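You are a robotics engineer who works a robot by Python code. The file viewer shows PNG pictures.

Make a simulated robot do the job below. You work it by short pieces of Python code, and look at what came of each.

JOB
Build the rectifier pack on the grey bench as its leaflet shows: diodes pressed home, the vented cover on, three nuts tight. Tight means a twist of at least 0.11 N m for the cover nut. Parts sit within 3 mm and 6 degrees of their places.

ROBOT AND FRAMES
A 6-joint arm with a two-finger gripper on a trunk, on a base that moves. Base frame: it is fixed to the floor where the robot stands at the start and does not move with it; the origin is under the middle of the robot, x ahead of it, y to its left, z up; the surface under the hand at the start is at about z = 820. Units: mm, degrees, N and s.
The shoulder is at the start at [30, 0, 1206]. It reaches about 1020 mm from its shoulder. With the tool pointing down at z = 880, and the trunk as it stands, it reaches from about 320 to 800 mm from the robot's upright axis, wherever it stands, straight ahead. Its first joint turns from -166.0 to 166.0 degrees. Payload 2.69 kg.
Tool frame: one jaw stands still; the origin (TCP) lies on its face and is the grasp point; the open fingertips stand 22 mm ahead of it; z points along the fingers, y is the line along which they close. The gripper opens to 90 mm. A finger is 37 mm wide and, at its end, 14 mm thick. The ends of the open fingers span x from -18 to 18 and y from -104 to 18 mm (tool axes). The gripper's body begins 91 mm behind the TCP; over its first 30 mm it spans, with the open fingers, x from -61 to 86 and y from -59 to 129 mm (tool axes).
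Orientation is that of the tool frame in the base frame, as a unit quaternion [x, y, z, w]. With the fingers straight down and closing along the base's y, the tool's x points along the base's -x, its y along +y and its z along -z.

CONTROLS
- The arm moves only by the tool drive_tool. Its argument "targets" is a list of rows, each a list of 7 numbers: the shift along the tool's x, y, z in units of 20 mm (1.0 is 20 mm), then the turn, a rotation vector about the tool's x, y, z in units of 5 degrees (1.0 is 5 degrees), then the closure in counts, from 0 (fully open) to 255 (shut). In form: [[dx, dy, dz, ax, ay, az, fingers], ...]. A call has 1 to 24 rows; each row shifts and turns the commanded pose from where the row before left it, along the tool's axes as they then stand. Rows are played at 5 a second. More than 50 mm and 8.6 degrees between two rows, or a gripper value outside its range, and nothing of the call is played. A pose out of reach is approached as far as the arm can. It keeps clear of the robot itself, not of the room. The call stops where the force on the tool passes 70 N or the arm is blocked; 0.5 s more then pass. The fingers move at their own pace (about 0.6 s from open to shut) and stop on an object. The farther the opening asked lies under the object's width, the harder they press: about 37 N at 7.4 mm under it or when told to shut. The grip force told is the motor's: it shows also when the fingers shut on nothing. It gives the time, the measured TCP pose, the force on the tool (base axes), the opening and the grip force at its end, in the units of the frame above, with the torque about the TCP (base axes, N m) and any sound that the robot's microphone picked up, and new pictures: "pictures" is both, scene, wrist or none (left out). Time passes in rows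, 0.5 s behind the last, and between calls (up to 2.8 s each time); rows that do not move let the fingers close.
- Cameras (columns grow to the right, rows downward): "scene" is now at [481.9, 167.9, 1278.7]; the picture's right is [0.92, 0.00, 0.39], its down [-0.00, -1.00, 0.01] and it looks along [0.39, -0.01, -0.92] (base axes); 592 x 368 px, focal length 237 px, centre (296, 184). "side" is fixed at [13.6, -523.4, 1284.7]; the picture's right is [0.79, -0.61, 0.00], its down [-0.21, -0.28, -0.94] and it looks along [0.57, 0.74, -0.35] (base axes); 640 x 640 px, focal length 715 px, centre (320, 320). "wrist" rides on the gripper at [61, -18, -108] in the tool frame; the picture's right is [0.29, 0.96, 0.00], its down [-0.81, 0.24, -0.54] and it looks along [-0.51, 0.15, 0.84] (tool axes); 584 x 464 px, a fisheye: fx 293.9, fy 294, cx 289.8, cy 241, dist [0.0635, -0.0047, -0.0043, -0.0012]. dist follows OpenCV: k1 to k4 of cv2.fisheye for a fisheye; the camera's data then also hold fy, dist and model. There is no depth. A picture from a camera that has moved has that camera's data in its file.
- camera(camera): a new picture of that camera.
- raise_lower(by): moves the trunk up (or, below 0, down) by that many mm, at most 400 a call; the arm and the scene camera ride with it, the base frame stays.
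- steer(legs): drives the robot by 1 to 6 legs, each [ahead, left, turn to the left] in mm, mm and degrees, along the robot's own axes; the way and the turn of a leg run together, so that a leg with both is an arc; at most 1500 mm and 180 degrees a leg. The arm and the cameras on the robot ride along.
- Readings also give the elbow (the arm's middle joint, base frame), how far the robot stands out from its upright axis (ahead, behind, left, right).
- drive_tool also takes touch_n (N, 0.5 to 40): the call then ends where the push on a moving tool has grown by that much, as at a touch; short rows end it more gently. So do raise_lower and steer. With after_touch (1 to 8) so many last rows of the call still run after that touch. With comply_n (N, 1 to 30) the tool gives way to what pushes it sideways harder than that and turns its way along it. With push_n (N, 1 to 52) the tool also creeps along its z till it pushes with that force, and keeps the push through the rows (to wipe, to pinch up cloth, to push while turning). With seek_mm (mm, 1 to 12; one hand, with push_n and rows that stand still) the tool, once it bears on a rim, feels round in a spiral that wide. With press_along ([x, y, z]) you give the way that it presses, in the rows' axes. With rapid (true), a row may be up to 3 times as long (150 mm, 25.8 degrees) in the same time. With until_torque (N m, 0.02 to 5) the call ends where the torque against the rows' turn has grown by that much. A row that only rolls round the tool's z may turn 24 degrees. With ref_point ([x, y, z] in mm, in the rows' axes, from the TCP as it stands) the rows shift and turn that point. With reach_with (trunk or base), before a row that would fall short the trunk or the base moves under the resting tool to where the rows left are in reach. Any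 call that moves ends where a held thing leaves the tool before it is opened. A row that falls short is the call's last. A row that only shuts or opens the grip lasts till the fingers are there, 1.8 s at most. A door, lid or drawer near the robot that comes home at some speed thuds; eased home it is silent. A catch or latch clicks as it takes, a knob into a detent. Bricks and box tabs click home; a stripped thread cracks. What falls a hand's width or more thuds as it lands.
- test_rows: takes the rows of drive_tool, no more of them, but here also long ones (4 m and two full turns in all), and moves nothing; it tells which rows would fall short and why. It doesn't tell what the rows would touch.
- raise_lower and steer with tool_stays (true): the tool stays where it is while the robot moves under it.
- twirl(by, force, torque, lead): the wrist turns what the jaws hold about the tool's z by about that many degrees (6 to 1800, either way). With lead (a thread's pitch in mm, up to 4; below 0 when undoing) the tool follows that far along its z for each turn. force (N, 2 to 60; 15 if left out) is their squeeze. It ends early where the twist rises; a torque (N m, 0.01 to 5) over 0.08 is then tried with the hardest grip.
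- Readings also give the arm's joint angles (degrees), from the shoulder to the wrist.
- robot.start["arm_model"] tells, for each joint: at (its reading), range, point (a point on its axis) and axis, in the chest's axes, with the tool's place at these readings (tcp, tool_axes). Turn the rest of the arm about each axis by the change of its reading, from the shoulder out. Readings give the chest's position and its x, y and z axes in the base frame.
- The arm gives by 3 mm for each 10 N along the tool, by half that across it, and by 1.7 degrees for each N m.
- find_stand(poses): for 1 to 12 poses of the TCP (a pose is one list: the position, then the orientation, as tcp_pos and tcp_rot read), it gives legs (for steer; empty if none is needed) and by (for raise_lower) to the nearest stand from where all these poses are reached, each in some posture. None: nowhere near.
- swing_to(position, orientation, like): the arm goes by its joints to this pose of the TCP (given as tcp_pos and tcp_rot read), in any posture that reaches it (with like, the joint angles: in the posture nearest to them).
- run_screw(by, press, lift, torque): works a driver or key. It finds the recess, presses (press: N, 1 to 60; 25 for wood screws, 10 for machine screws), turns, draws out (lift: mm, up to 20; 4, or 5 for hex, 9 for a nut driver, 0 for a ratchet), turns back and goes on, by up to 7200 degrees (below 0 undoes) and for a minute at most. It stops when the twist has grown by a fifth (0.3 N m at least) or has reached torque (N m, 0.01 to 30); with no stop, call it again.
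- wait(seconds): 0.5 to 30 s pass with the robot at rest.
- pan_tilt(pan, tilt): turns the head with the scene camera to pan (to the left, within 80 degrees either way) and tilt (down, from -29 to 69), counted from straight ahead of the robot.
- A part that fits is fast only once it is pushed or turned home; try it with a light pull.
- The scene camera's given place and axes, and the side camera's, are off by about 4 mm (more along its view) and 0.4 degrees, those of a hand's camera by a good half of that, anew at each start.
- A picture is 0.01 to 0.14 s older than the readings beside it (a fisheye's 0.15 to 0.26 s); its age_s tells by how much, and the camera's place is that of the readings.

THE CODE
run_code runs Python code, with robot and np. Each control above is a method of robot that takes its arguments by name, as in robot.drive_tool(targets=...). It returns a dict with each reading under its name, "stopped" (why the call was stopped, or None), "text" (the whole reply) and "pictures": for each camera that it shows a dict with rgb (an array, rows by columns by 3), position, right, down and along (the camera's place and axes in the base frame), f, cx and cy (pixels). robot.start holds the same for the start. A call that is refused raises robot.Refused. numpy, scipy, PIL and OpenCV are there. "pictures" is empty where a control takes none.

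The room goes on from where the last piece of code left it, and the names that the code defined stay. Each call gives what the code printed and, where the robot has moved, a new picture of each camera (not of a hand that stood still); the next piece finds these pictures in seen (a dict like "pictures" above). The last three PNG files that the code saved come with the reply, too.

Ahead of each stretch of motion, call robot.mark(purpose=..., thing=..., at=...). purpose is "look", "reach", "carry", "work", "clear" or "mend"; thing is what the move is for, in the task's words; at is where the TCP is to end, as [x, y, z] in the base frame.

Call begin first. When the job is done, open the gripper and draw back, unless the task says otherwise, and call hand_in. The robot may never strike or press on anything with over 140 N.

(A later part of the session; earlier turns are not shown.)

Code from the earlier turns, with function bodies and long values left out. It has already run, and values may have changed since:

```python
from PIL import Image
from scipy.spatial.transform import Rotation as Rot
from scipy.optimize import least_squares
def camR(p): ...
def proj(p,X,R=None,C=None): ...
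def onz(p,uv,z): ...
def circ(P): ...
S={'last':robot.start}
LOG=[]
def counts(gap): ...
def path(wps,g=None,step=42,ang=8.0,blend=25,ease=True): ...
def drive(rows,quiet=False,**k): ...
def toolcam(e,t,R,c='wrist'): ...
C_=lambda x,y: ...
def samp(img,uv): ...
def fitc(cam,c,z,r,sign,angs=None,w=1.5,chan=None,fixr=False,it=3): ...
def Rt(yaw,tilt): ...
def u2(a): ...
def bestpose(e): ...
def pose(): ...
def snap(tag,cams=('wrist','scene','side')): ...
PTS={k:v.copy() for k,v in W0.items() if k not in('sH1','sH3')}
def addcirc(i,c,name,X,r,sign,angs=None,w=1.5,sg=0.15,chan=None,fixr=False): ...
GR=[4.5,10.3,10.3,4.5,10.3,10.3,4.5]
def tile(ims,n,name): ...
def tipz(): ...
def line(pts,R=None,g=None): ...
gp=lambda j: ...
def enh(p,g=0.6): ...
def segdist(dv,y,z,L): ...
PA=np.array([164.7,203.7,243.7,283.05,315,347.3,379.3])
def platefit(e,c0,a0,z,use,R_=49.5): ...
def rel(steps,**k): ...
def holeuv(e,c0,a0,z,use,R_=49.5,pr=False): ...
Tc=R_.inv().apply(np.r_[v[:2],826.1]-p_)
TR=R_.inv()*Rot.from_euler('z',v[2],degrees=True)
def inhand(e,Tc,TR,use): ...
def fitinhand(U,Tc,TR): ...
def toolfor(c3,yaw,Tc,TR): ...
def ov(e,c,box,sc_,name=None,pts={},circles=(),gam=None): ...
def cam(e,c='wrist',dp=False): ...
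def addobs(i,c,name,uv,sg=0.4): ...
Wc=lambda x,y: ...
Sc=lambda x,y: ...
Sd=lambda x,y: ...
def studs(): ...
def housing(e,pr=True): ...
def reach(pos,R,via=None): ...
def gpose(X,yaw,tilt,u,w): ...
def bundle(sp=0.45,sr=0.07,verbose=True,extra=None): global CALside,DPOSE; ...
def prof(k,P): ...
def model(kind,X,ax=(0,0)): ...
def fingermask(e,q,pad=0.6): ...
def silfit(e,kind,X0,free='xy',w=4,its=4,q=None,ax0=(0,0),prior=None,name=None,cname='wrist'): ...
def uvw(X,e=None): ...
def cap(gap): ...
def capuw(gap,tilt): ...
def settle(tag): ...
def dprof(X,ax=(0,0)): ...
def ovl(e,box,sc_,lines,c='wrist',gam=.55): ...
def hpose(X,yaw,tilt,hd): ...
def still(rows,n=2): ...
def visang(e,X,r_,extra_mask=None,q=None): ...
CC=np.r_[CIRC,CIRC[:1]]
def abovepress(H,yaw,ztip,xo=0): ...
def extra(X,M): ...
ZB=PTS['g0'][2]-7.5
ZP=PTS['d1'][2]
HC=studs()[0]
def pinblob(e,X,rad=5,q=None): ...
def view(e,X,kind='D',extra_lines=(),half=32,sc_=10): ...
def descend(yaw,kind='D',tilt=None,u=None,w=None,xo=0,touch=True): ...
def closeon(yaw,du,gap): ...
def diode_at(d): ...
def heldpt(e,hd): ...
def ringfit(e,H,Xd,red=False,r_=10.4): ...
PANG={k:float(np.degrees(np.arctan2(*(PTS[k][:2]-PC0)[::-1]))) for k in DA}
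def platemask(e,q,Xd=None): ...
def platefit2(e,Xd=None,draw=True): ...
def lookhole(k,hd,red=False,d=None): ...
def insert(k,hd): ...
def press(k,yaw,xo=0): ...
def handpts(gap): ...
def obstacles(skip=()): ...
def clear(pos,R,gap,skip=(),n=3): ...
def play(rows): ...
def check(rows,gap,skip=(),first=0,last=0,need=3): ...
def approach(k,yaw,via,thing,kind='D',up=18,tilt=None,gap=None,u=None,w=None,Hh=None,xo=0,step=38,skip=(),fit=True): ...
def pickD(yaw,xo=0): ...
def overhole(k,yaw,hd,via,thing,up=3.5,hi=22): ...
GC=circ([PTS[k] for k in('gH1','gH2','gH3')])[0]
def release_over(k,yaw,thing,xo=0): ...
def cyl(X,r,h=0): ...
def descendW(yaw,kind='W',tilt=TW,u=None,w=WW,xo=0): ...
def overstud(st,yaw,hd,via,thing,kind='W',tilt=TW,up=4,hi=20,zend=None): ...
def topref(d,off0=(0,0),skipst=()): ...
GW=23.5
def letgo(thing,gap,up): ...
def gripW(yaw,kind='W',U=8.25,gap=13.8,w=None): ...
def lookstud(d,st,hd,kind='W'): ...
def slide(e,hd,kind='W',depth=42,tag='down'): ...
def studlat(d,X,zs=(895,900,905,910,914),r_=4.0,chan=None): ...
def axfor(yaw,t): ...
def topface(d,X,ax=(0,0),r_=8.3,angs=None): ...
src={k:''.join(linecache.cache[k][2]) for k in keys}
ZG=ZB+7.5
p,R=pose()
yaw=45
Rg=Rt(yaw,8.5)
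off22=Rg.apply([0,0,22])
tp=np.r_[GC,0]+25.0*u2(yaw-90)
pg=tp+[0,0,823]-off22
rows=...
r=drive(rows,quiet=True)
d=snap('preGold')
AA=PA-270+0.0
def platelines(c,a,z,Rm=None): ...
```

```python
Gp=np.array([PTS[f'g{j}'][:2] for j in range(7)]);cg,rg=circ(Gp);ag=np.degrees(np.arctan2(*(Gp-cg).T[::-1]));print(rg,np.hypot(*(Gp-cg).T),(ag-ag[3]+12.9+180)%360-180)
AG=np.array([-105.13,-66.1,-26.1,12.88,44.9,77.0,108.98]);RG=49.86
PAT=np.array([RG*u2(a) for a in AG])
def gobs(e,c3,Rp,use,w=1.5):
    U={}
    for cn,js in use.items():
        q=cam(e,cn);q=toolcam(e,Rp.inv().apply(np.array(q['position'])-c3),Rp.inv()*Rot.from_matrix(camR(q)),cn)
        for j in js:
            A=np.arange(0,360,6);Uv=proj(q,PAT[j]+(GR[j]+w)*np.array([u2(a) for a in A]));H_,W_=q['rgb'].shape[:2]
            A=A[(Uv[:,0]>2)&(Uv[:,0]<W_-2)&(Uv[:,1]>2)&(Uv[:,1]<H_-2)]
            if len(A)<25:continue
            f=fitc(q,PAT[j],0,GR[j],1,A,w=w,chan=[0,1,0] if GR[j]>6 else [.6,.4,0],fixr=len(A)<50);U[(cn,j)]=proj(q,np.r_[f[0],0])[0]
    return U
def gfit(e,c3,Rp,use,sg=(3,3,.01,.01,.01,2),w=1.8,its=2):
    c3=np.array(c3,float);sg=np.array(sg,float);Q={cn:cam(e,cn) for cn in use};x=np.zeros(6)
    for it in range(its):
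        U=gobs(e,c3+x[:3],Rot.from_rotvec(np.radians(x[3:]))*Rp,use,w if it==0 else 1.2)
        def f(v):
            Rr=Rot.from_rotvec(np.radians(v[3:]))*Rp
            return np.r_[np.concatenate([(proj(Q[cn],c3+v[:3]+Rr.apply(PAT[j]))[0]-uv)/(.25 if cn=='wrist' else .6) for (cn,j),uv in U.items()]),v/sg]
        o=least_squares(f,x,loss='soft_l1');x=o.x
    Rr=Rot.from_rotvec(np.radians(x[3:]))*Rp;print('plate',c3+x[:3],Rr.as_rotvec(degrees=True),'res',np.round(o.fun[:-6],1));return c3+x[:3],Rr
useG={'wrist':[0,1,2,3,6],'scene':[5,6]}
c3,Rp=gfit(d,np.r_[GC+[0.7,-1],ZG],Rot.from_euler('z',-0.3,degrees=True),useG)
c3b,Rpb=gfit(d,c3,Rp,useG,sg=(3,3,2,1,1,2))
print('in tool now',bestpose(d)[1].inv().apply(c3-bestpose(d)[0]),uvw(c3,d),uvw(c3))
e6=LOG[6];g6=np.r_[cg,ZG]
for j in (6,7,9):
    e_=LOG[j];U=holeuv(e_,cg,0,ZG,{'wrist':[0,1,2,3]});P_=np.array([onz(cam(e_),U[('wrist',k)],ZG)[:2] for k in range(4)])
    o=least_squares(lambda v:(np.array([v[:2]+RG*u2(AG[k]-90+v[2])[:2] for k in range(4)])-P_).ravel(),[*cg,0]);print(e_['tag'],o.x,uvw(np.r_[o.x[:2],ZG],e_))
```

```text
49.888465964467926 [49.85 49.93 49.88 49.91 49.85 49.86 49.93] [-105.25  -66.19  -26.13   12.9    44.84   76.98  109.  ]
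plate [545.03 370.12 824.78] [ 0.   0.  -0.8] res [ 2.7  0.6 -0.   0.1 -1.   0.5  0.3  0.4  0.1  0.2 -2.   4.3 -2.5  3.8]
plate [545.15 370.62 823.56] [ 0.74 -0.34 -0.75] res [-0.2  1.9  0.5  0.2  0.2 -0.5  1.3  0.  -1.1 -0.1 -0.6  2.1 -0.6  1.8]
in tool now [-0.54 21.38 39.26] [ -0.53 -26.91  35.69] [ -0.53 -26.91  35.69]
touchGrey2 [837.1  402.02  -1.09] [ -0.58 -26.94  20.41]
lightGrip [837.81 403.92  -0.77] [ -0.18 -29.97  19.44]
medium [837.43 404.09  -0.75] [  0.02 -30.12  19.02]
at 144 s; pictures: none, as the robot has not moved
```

```python
p,R=pose();t0=tipz();print(t0)
r=drive(line([np.r_[p[:2],p[2]+z-t0[2]] for z in (832,827,825,823.5,822,820.5,819)],Rg),touch_n=7)
d=snap('touchGold');print(tipz())
c3,Rp=gfit(d,c3,Rp,useG);print(uvw(c3,d))
tile([Image.fromarray(e_['wrist']['rgb']).crop((130,40,450,330)).resize((640,580),Image.BICUBIC) for e_ in(LOG[6],d)],2,'a.png')
```

```text
[561.39 352.98 838.71]
{'stopped': "stopped in row 7: the force on the tool changed by as much as was asked; the commanded pose now lies on the row's line, as far along as the tool got", 't': 146.4, 'tcp_pos': [564.5, 350.8, 845.9], 'tcp_rot': [-0.382, 0.921, 0.067, -0.028], 'contact_force': [0.4, 0.6, 1.7], 'wrist_torque': [-0.03, -0.04, 0.0], 'finger_gap': 42.7, 'grasp_force': 0.0, 'joint angles': [-14.0, 50.8, 0.0, 113.4, 19.9, 21.1, -50.0]}
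["joints allow a turn about the tool's z of: [220.0, -120.0]", "stopped in row 7: the force on the tool changed by as much as was asked; the commanded pose now lies on the row's line, as far along as the tool got"]
[561.86 352.74 823.34]
plate [544.78 371.42 824.78] [ 0.   -0.   -0.67] res [ 1.   1.3 -0.8  0.5 -1.1 -0.6  2.2 -1.5 -1.2 -1.9  0.1 -0.2 -0.  -0.5]
[ -1.11 -28.45  20.34]
at 146 s; pictures: scene, wrist, side, a.png
```

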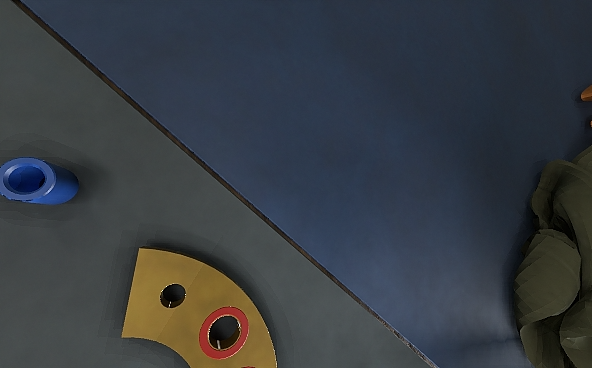

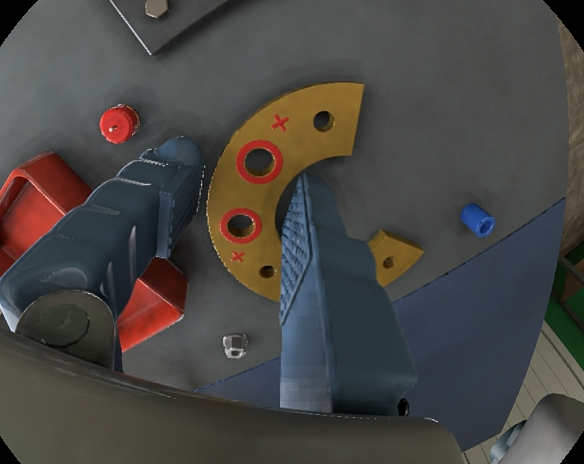

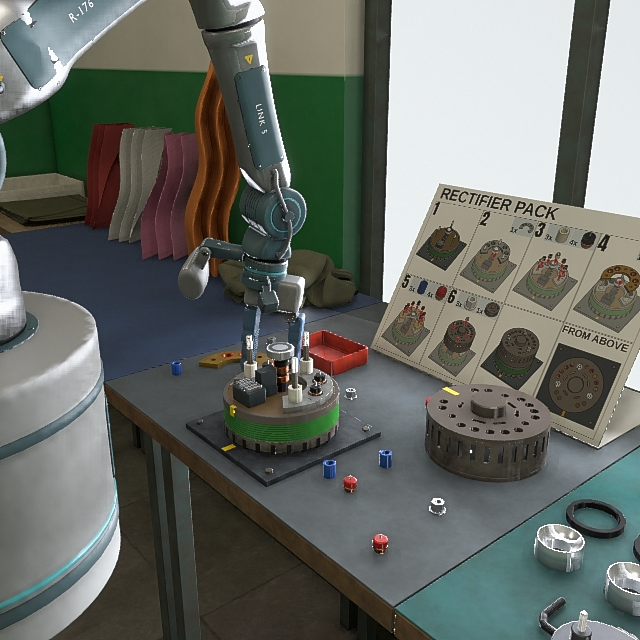

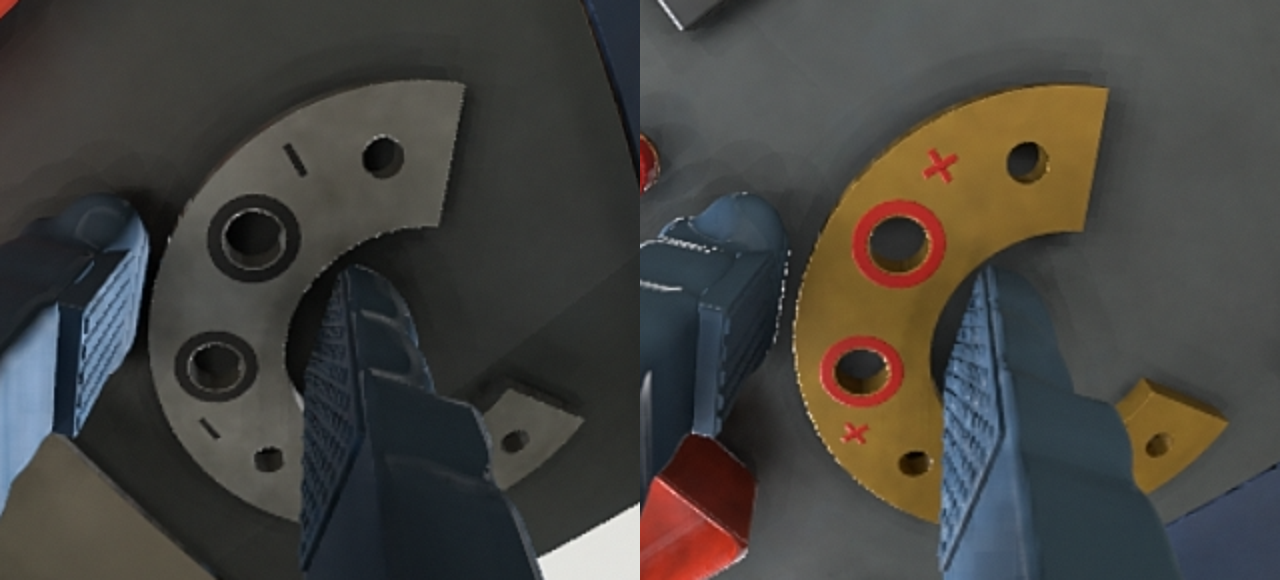

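```python
g=counts(36)
r=rel([(0,0,-1.5,counts(39.5)),(0,0,-1.5,g),(0,0,0,g),(0,0,0,g),(0,0,-2,g),(0,0,-2,g),(0,0,0,g),(0,0,0,g)],quiet=True)
print(r['stopped'],r['finger_gap'],r['grasp_force'],r['contact_force'],r['wrist_torque'],tipz())
if 36<r['finger_gap']<37.6 and 8<r['contact_force'][2]<18:
    g=counts(32.8);r=rel([(0,0,0,g)]*4,quiet=True);print(r['stopped'],r['finger_gap'],r['grasp_force'],r['contact_force'],r['wrist_torque'],tipz())
d=snap('gripGold');c3,Rp=gfit(d,c3,Rp,useG);print(uvw(c3,d))
tile([Image.fromarray(e_['wrist']['rgb']).crop((130,40,450,330)).resize((640,580),Image.BICUBIC) for e_ in(LOG[9],d)],2,'a.png')
```

```text
None 36.7 3.6 [0.3, 1.2, 17.0] [-0.34, -0.27, -0.03] [561.86 354.2  822.52]
None 37.0 16.2 [0.9, -0.8, 16.7] [-0.45, -0.25, -0.14] [562.01 353.98 822.21]
plate [542.48 372.31 824.78] [ 0.   -0.    0.04] res [ 0.4  1.3 -0.8  0.3 -1.  -1.3  1.4 -2.4 -0.3 -2.6  0.4 -0.5  0.6 -0.5]
[ -0.44 -30.17  19.34]
at 149 s; pictures: scene, wrist, side, a.png
```

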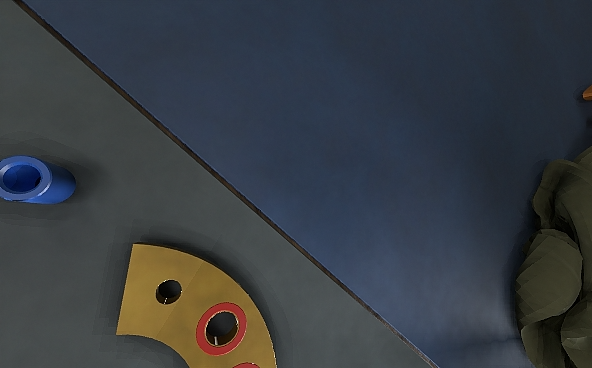

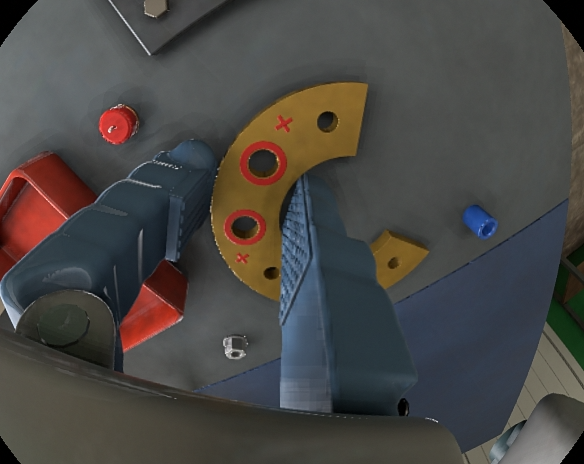

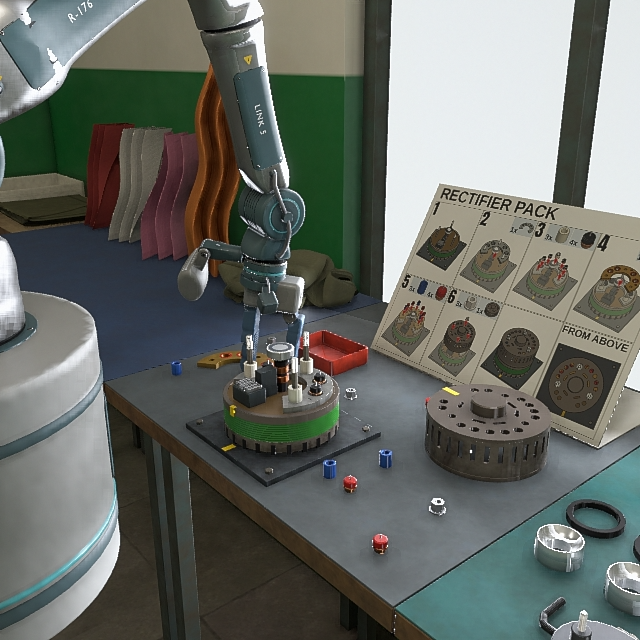

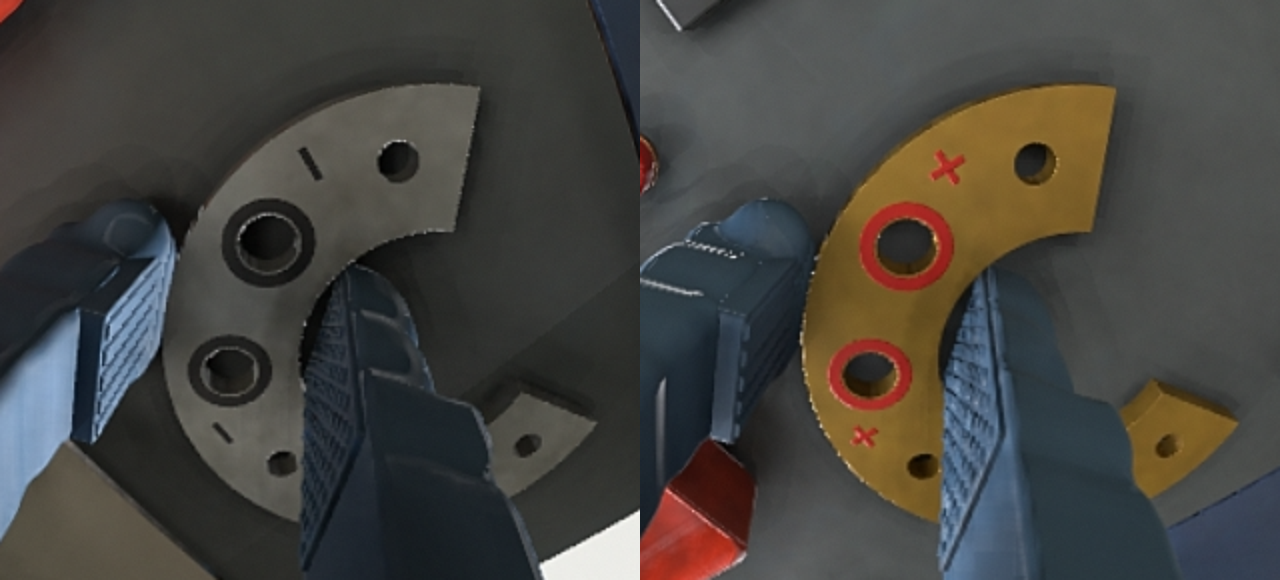

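```python
p_,R_=bestpose(d);Tc=R_.inv().apply(c3-p_);TR=R_.inv()*Rp;dG=d
robot.mark(purpose='carry',thing='gold plate',at=[510.5,147.3,962])
r=rel([(0,0,3,g),(0,0,3,g),(0,0,4,g),(0,0,5,g),(0,0,0,g),(0,0,0,g)],quiet=True);d=snap('liftGold');print(r['stopped'],r['finger_gap'],r['grasp_force'],r['contact_force'],r['wrist_torque'],tipz())
def heldplate(e):p_,R_=bestpose(e);return p_+R_.apply(Tc),R_*TR
U0=gobs(dG,*heldplate(dG),useG);U1=gobs(d,*heldplate(d),useG)
for k in U0:print(k,U1[k]-U0[k])
print(heldplate(d)[1].as_rotvec(degrees=True))
_=gfit(dG,*heldplate(dG),useG,sg=(3,3,2,1,1,2));_=gfit(d,*heldplate(d),useG,sg=(3,3,2,1,1,2))
```

```text
None 37.0 17.2 [-0.2, -0.2, -1.2] [-0.05, -0.02, 0.01] [561.08 353.18 831.61]
('wrist', 0) [ 0.01 -0.01]
('wrist', 1) [-0.01  0.01]
('wrist', 2) [-0.    0.03]
('wrist', 3) [ 0.02 -0.04]
('wrist', 6) [0.31 0.17]
('scene', 5) [0.01 0.07]
('scene', 6) [-0.15  0.17]
[0.36 0.61 0.02]
plate [542.46 372.31 824.94] [ 0.43 -0.41 -0.03] res [ 0.4  0.5 -0.4 -0.2 -0.9 -0.4  1.6  0.1  0.6 -0.9  0.8  0.7  0.7  0. ]
plate [542.15 372.65 834.69] [0.86 0.39 0.02] res [ 0.4  0.6 -0.4 -0.2 -0.8 -0.5  1.9  0.2  0.3 -0.8  0.6  0.7  0.5  0. ]
at 151 s; pictures: scene, wrist, side
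```

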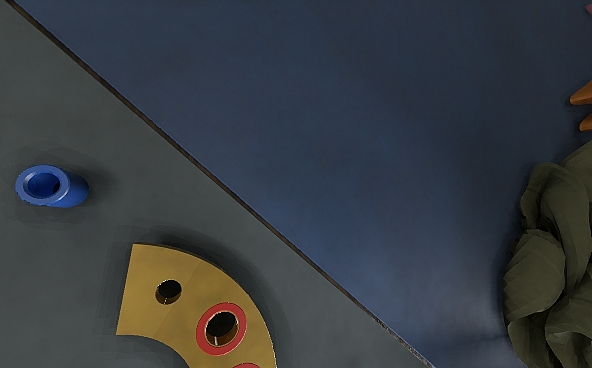

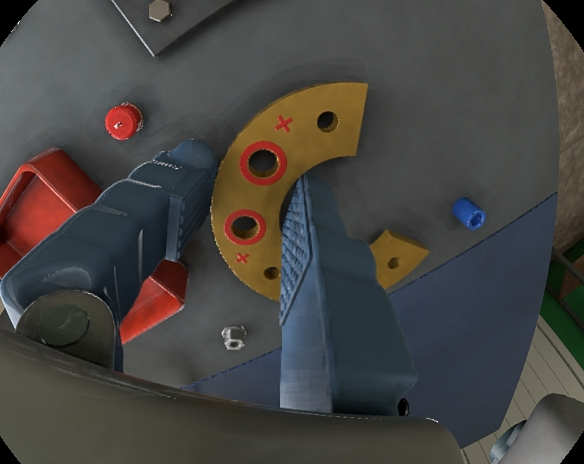

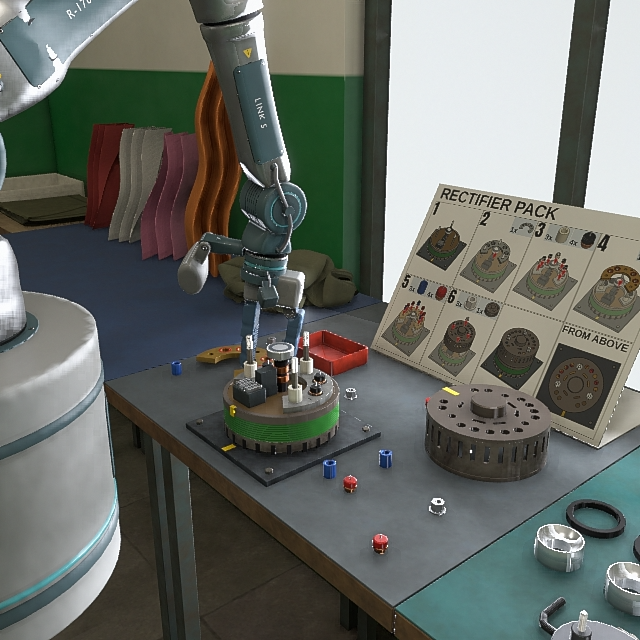

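```python
del S['more']['gold']
wps=[toolfor(c,0.0,Tc,TR) for c in [(541,368,895),(524,300,976),(HC[0]+3,HC[1]+14,976),(HC[0],HC[1],966),(HC[0],HC[1],953.5)]]
rows=still(path(wps,g,step=26,ang=6,blend=30));check(rows,37)
print([(np.round(p_+R_.apply(Tc)).astype(int).tolist()) for p_,R_ in play(rows)])
r=drive(rows,quiet=True);d=snap('goldOverStuds');print(r['stopped'],r['finger_gap'],r['contact_force'],r['tcp_pos'])
U1=gobs(d,*heldplate(d),useG)
for k in U0:print(k,U1[k]-U0[k])
c3,Rp=heldplate(d);print(c3,Rp.as_rotvec(degrees=True))
housing(d)
cs=[(PTS[k],3.0,'lime') for k in('SR','SF','SL')]
ov(d,'wrist',(230,70,440,300),5.5,'a.png',{},cs)
ov(d,'scene',(90,230,280,368),6,'b.png',{},cs)
ov(d,'side',(215,305,375,395),8,'c.png',{})
```

```text
rows 16 least clearance (10.9, 'bearing', 13) every row is in reach
[[542, 372, 849], [541, 369, 873], [540, 363, 896], [537, 350, 916], [533, 335, 935], [529, 319, 953], [524, 302, 968], [519, 281, 975], [512, 257, 976], [506, 234, 976], [499, 210, 976], [493, 186, 976], [488, 168, 963], [488, 168, 954], [488, 168, 954], [488, 168, 954]]
None 37.0 [0.5, 0.9, -2.0] [510.8, 147.1, 970.7]
('wrist', 0) [-0.06  0.1 ]
('wrist', 1) [-0.    0.01]
('wrist', 2) [0.02 0.03]
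('wrist', 3) [ 0.03 -0.01]
('wrist', 6) [0.04 0.38]
('scene', 5) [0.  0.1]
('scene', 6) [-0.33  0.52]
[489.33 167.67 952.34] [0.29 0.09 0.08]
[0.61 2.  ] 14.7 0.08 39
[0.47 2.11] 9.43 0.07 39
[0.54 1.34] 14.56 0.07 29
[0.1  1.59] 68.2 0.2 39
[0.27 1.48] 68.2 0.08 42
at 155 s; pictures: scene, wrist, side, a.png, b.png, c.png
```

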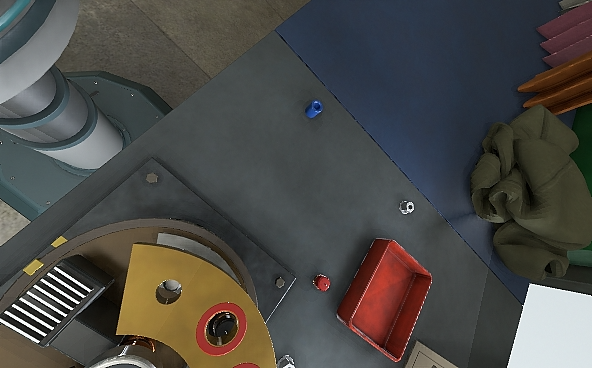

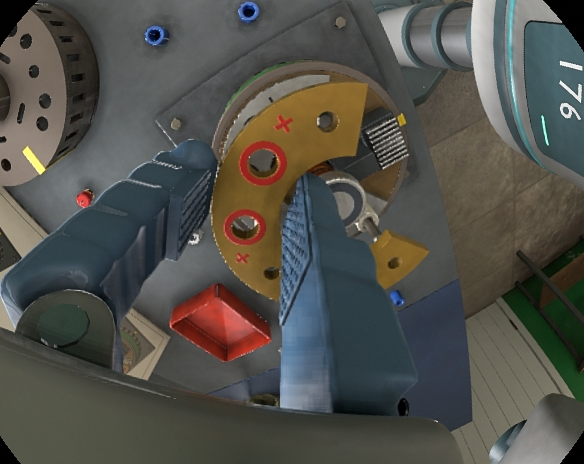

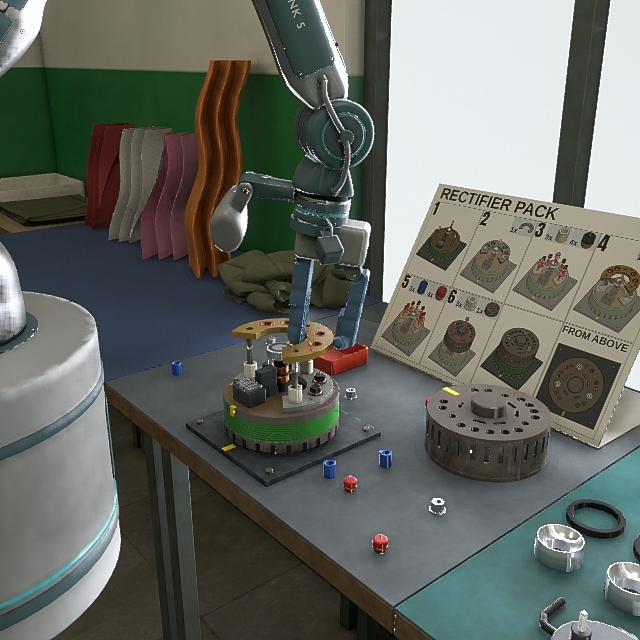

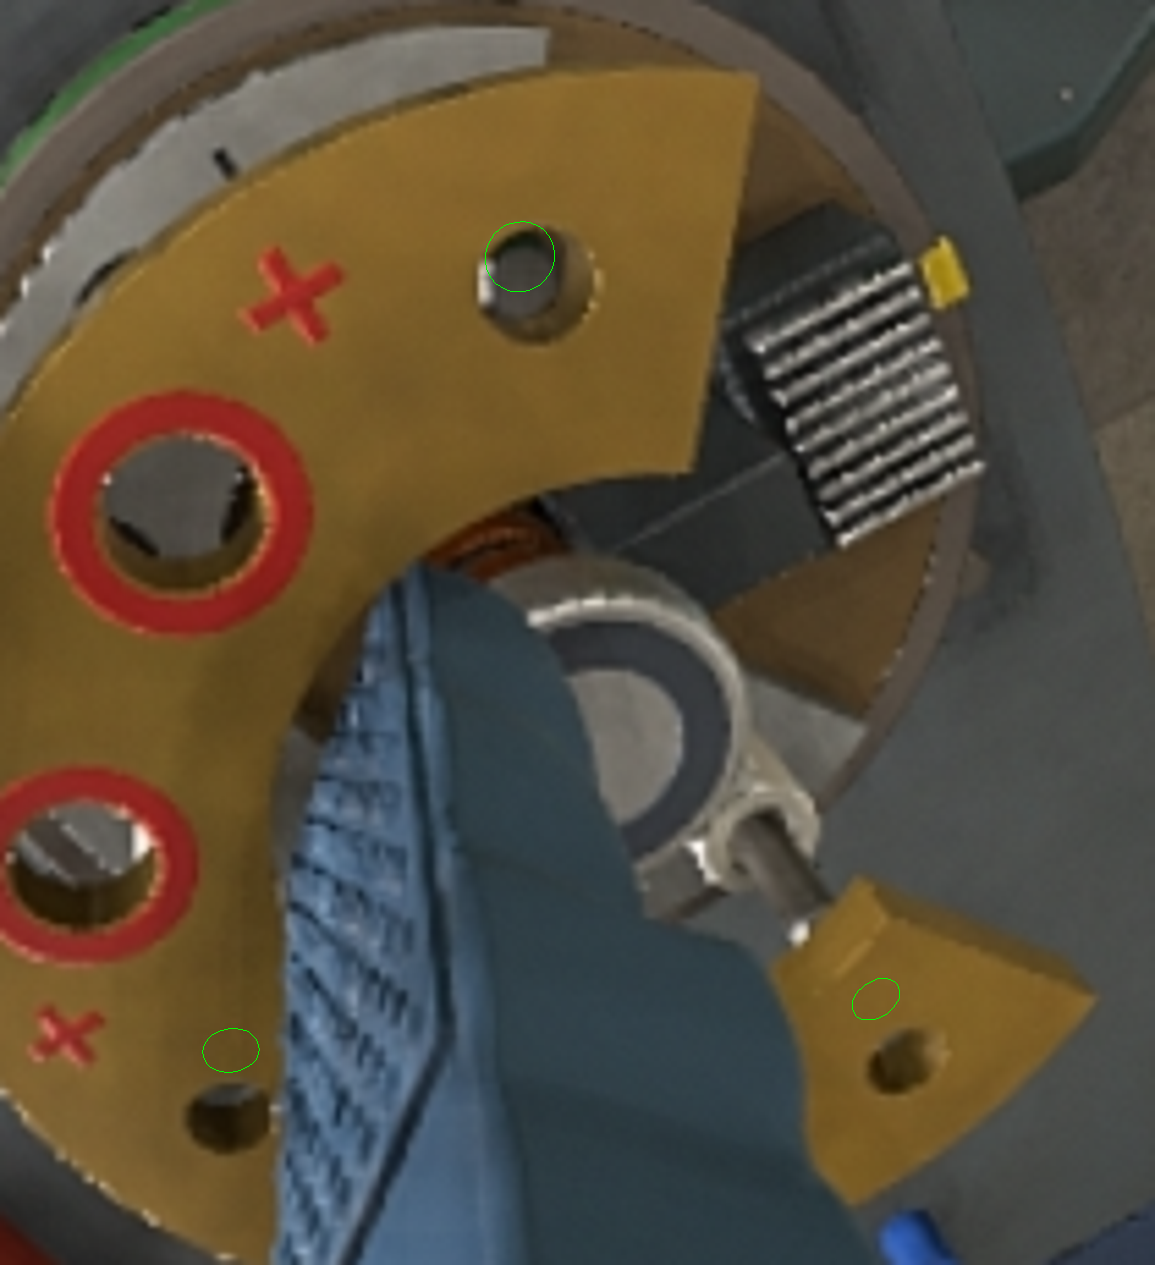

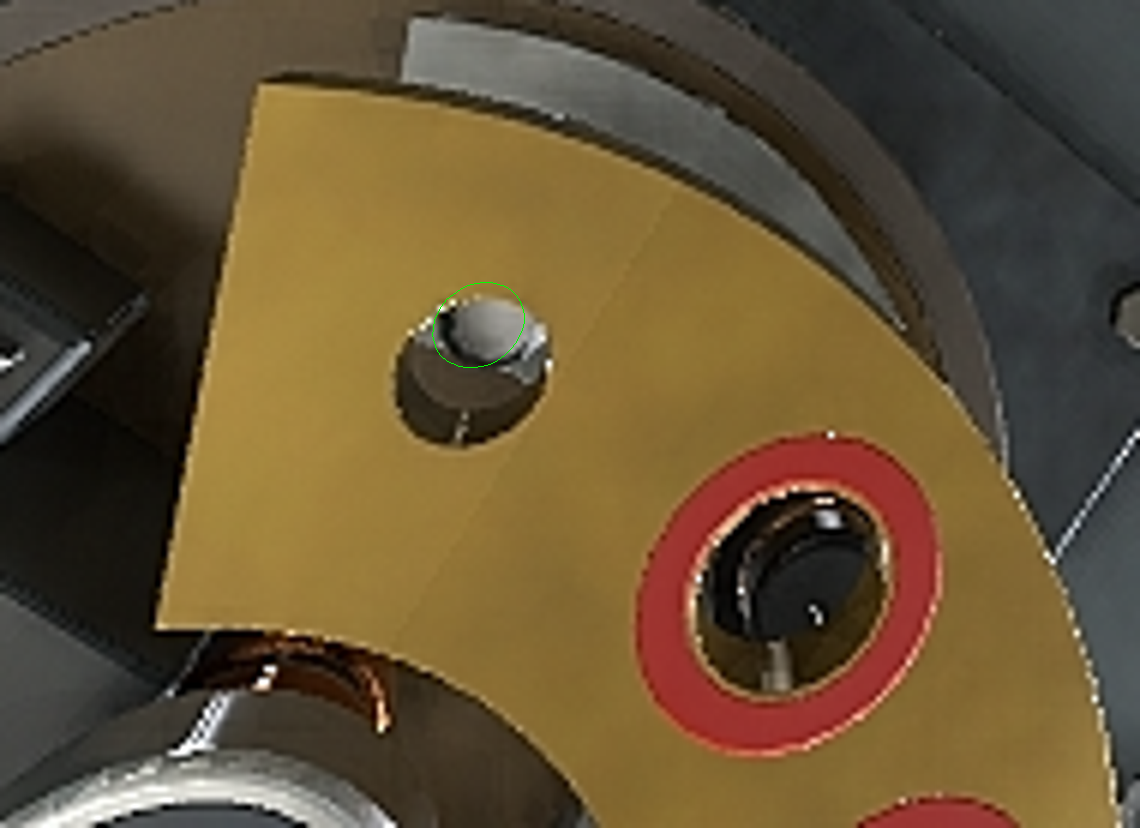

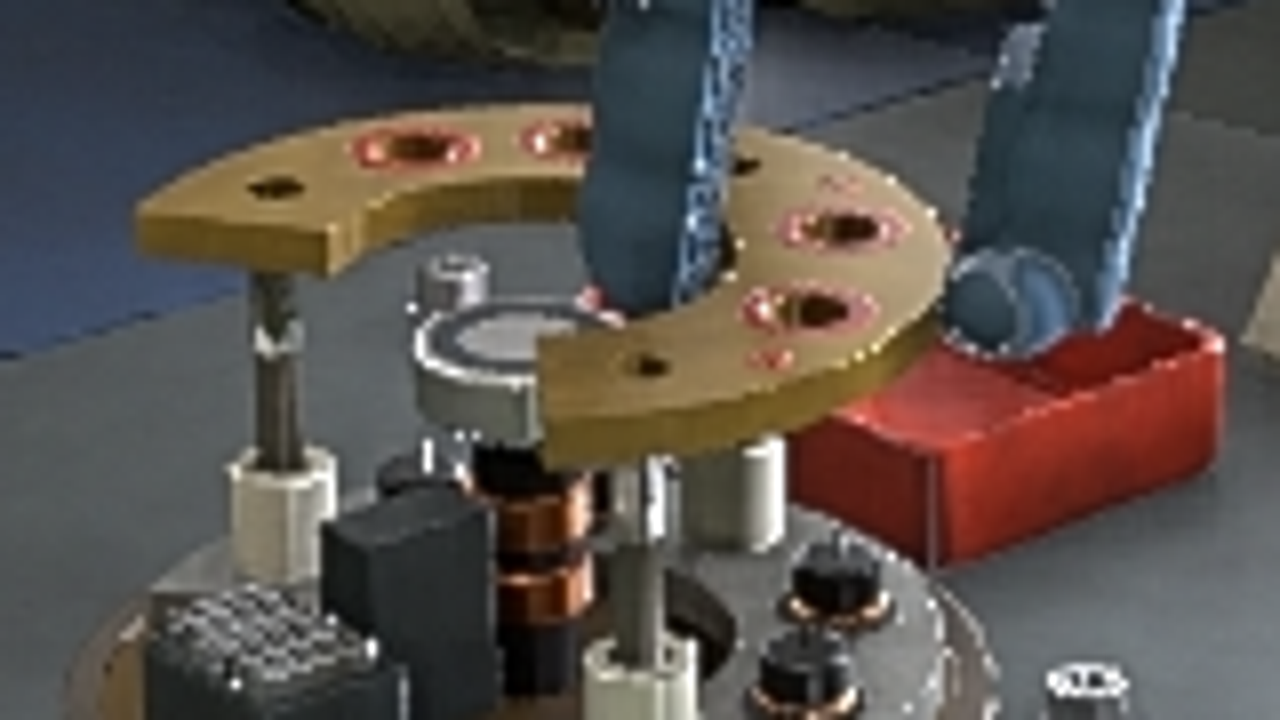

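```python
def bearing2(e):
    qw=cam(e,'wrist');qs=cam(e,'scene');zb=PTS['BR'][2];o=HC+[.5,1.]
    f1=fitc(qw,o,zb,14.7,1,np.arange(100,255,4),w=1.5,fixr=True);f2=fitc(qw,o,zb,9.5,-1,np.arange(100,255,4),w=1.5,fixr=True);f3=fitc(qs,o,zb,14.56,1,np.arange(75,160,3),w=1.5,fixr=True)
    return (f1[0]+f2[0])/2,f3[0]
def plate_at(e,cguess,grey):
    c,Rq=cguess
    out={}
    for cn,js in {'wrist':[0,1,2,3,6],'scene':[5,6]}.items():
        P_=[]
        U=gobs(e,c,Rq,{cn:js});out[cn]=np.array([onz(cam(e,cn),uv,(c+Rq.apply(PAT[j]))[2])[:2]-(c+Rq.apply(PAT[j]))[:2] for (_,j),uv in U.items()])
    return out
p9,R9=bestpose(LOG[9]);Tcg=R9.inv().apply(np.array([837.43,404.09,ZG])-p9);TRg=R9.inv()*Rot.from_euler('z',-90.75,degrees=True)
for e_,T1,T2 in((LOG[13],Tcg,TRg),(LOG[14],Tcg,TRg),(d,Tc,TR)):
    p_,R_=bestpose(e_);c=p_+R_.apply(T1);Rq=R_*T2;bw,bs=bearing2(e_);pa=plate_at(e_,(c,Rq),0)
    print(e_['tag'],c,Rq.as_rotvec(degrees=True),'bearing-plate wrist',bw-c[:2],'scene',bs-c[:2],'\n   holes',np.round(pa['wrist'],2).tolist(),np.round(pa['scene'],2).tolist())
```

```text
nearStuds [489.21 168.46 951.61] [-0.05 -0.18  0.25] bearing-plate wrist [-0.36 -1.43] scene [-1.37  0.37] 
   holes [[0.14, -0.05], [-0.04, 0.03], [-0.03, 0.04], [0.25, -0.06], [0.36, 0.28]] [[-0.02, 0.2], [0.04, 0.27]]
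onStuds [488.48 168.13 942.71] [-0.05 -0.2   0.28] bearing-plate wrist [-0.51  0.03] scene [2.39 1.98] 
   holes [[0.06, -0.19], [-0.05, 0.03], [-0.04, 0.04], [0.23, 0.19], [0.25, 0.09]] [[-0.04, 0.2], [0.02, 0.18]]
goldOverStuds [489.33 167.67 952.34] [0.29 0.09 0.08] bearing-plate wrist [-0.43  1.99] scene [-0.48  1.27] 
   holes [[0.02, -0.12], [-0.09, 0.02], [0.0, 0.25], [0.37, 0.27], [0.12, 0.9]] [[0.02, -0.16], [0.01, -0.37]]
at 155 s; pictures: none, as the robot has not moved
```

```python
for k,j,cn,uv in(('SR',0,'wrist',(230+522/5.5,70+285/5.5)),('SL',6,'scene',(90+490/6,230+322/6))):
    X=onz(cam(d,cn),uv,942.7);print(k,X-(c3+Rp.apply(PAT[j])))
ims=[]
for k,j,cn in(('SR',0,'wrist'),('SL',6,'scene')):
    Y=c3+Rp.apply(PAT[j]);u=proj(cam(d,cn),Y)[0].astype(int)
    ims.append(ovl(d,(u[0]-20,u[1]-24,u[0]+20,u[1]+16),16,[cyl(Y,4.55),cyl(Y,4.55,7.5),cyl(np.r_[Y[:2]+[-0.2,1.6],942.7],2.9)],c=cn,gam=.7))
tile(ims,2,'a.png')
```

```text
SR [-0.2   2.2  -9.42]
SL [-0.52  0.55 -9.9 ]
at 155 s; pictures: a.png
```

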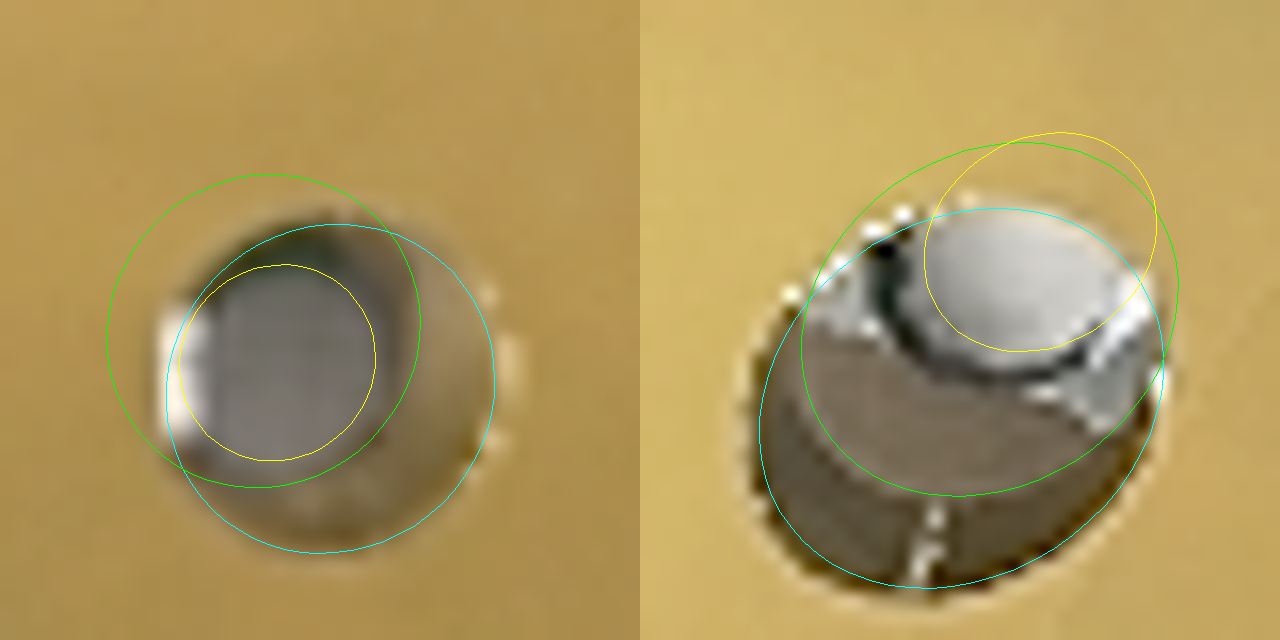

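```python
r=rel([(-0.25,1.6,-0.3,g),(0,0,-0.7,g)]+[(0,0,-1.5,g)]*8,touch_n=3);d=snap('goldOnStuds');print(tipz())
c3,Rp=heldplate(d);print(c3,Rp.as_rotvec(degrees=True),bearing2(d)[0]-c3[:2])
U1=gobs(d,*heldplate(d),useG);print({k:np.round(U1[k]-U0[k],1).tolist() for k in U0})
ov(d,'wrist',(200,70,440,300),4,'a.png',{},gam=.7)
ov(d,'side',(215,305,375,395),8,'c.png',{})
```

```text
{'stopped': "stopped in row 10: the force on the tool changed by as much as was asked; the commanded pose now lies on the row's line, as far along as the tool got", 't': 157.3, 'tcp_pos': [511.3, 147.4, 960.3], 'tcp_rot': [-0.381, 0.922, 0.067, -0.025], 'contact_force': [0.2, -1.8, -0.3], 'wrist_torque': [-0.02, 0.0, -0.04], 'finger_gap': 37.0, 'grasp_force': 17.8, 'joint angles': [12.0, 31.4, 0.0, 127.1, 9.8, 28.4, -65.9]}
["joints allow a turn about the tool's z of: [240.0, -100.0]", "stopped in row 10: the force on the tool changed by as much as was asked; the commanded pose now lies on the row's line, as far along as the tool got"]
[508.46 148.98 938.6 ]
[489.54 168.46 941.18] [0.33 0.04 0.06] [-0.55 -0.75]
{('wrist', 0): [-0.1, -0.4], ('wrist', 1): [-0.0, -0.0], ('wrist', 2): [0.0, 0.0], ('wrist', 3): [-0.3, 0.6], ('wrist', 6): [0.3, -0.9], ('scene', 5): [-0.0, 0.1], ('scene', 6): [-0.2, 0.2]}
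at 157 s; pictures: scene, wrist, side, a.png, c.png
```

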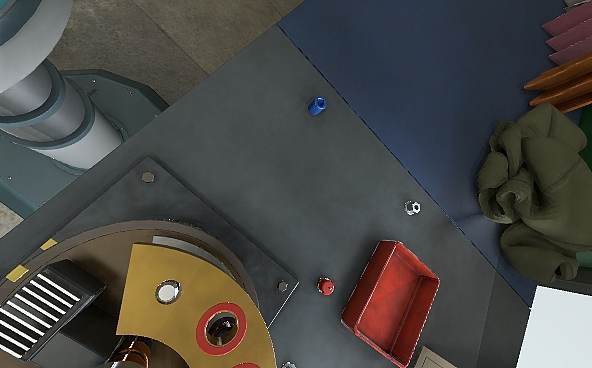

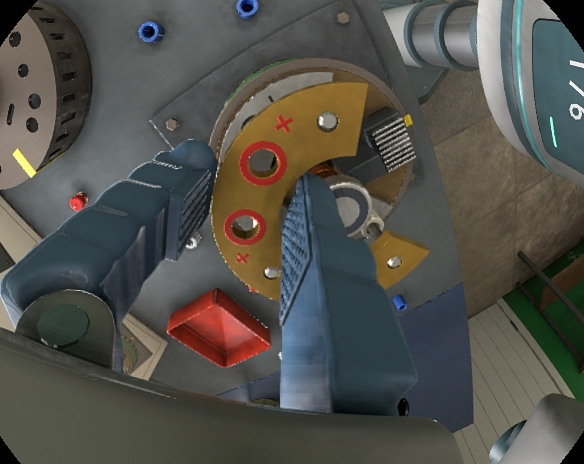

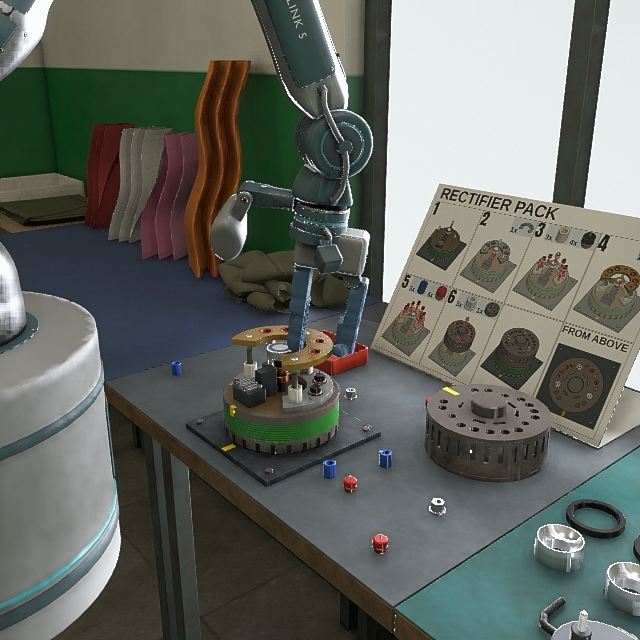

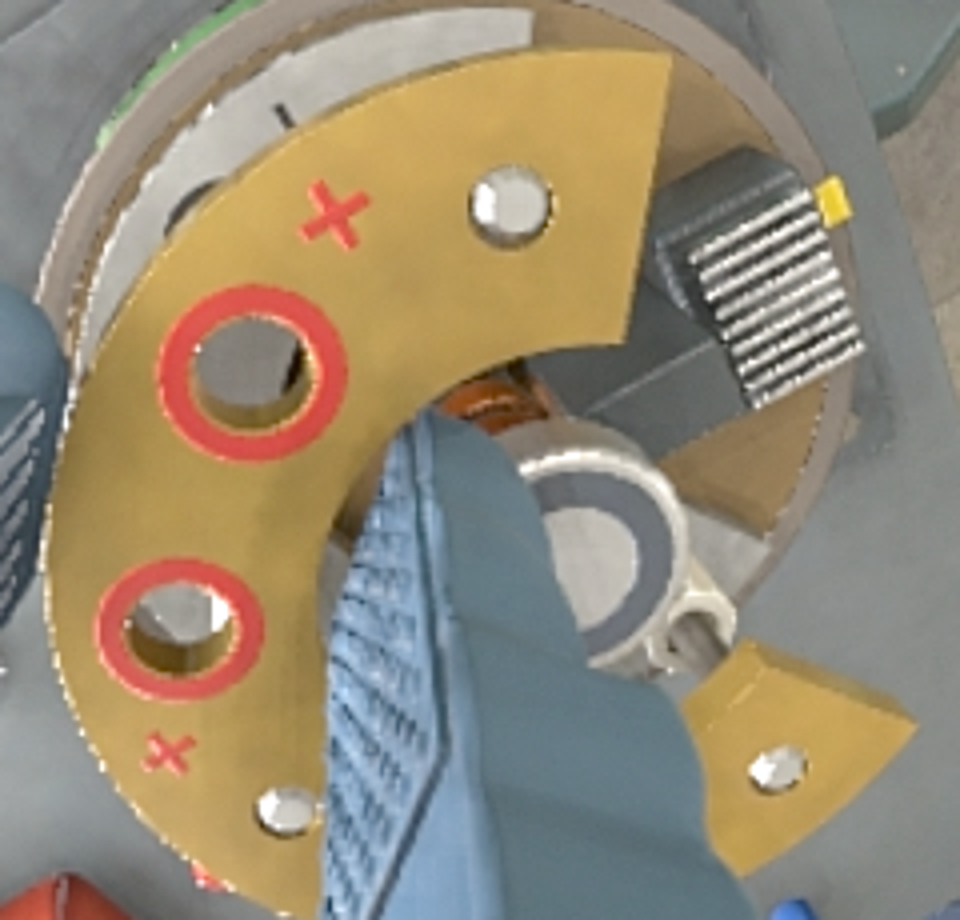

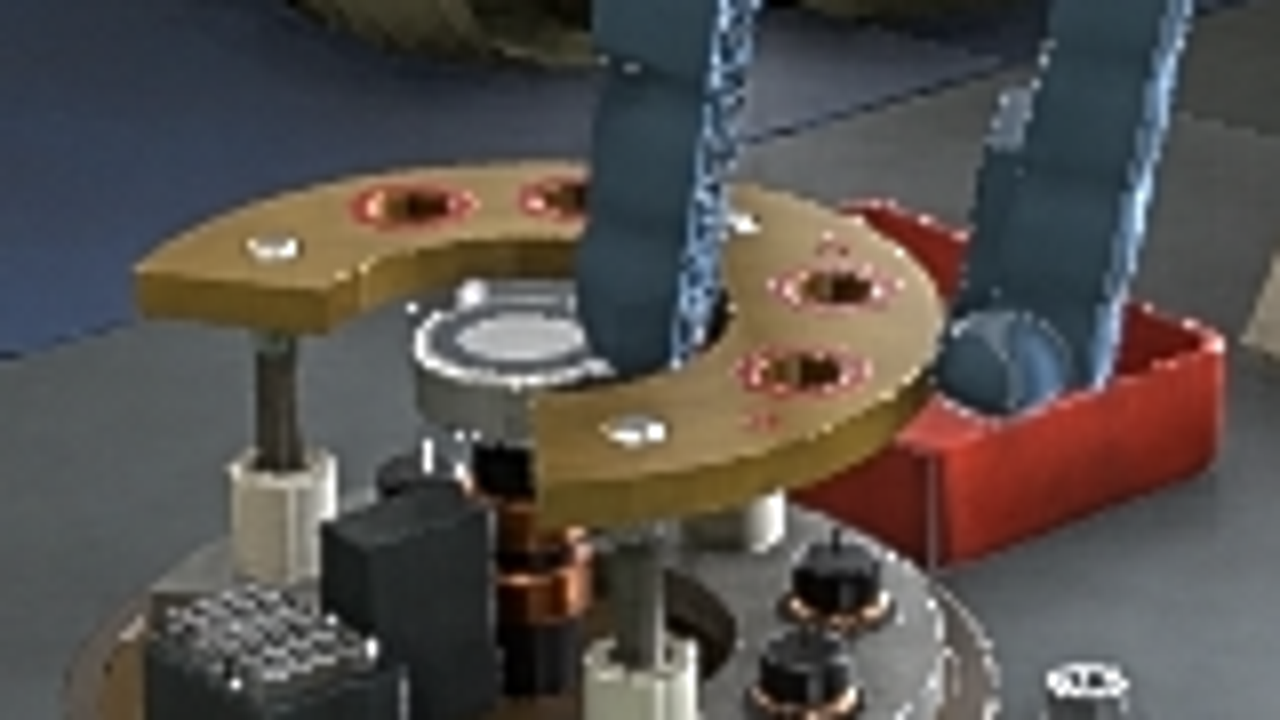

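```python
robot.mark(purpose='clear',thing='gold plate',at=[float(x) for x in pose()[0]])
g=counts(45)
r=rel([(0,0,0,g)]*3);d=snap('goldReleased')
ZG2=ZP+18+7.5
c3,Rp=gfit(d,np.r_[HC+[.5,0],ZG2],Rot.identity(),{'wrist':[0,1,2],'scene':[4,5]},sg=(3,3,4,1.5,1.5,1))
ovl(d,(170,50,440,300),4,platelines(c3,0,c3[2])[:7],gam=.7).save('a.png')
ovl(d,(215,315,375,415),8,platelines(HC,0,ZG2)[7:],c='side',gam=.8).save('c.png')
```

```text
{'stopped': None, 't': 158.3, 'tcp_pos': [509.5, 148.2, 961.6], 'tcp_rot': [-0.382, 0.921, 0.068, -0.024], 'contact_force': [0.2, 0.4, 0.2], 'wrist_torque': [-0.05, -0.03, 0.02], 'finger_gap': 45.5, 'grasp_force': 0.1, 'joint angles': [12.0, 31.3, 0.0, 127.1, 9.8, 28.5, -65.9]}
['mean force: [0.12, -0.21, 1.2]', "joints allow a turn about the tool's z of: [240.0, -100.0]"]
plate [488.44 167.83 912.29] [ 0.11 -1.4   0.2 ] res [ 0.2  1.7 -0.6 -0.9  0.3  0.1 -0.3  0.3 -0.4 -0.4]
at 158 s; pictures: scene, wrist, side, a.png, c.png
```

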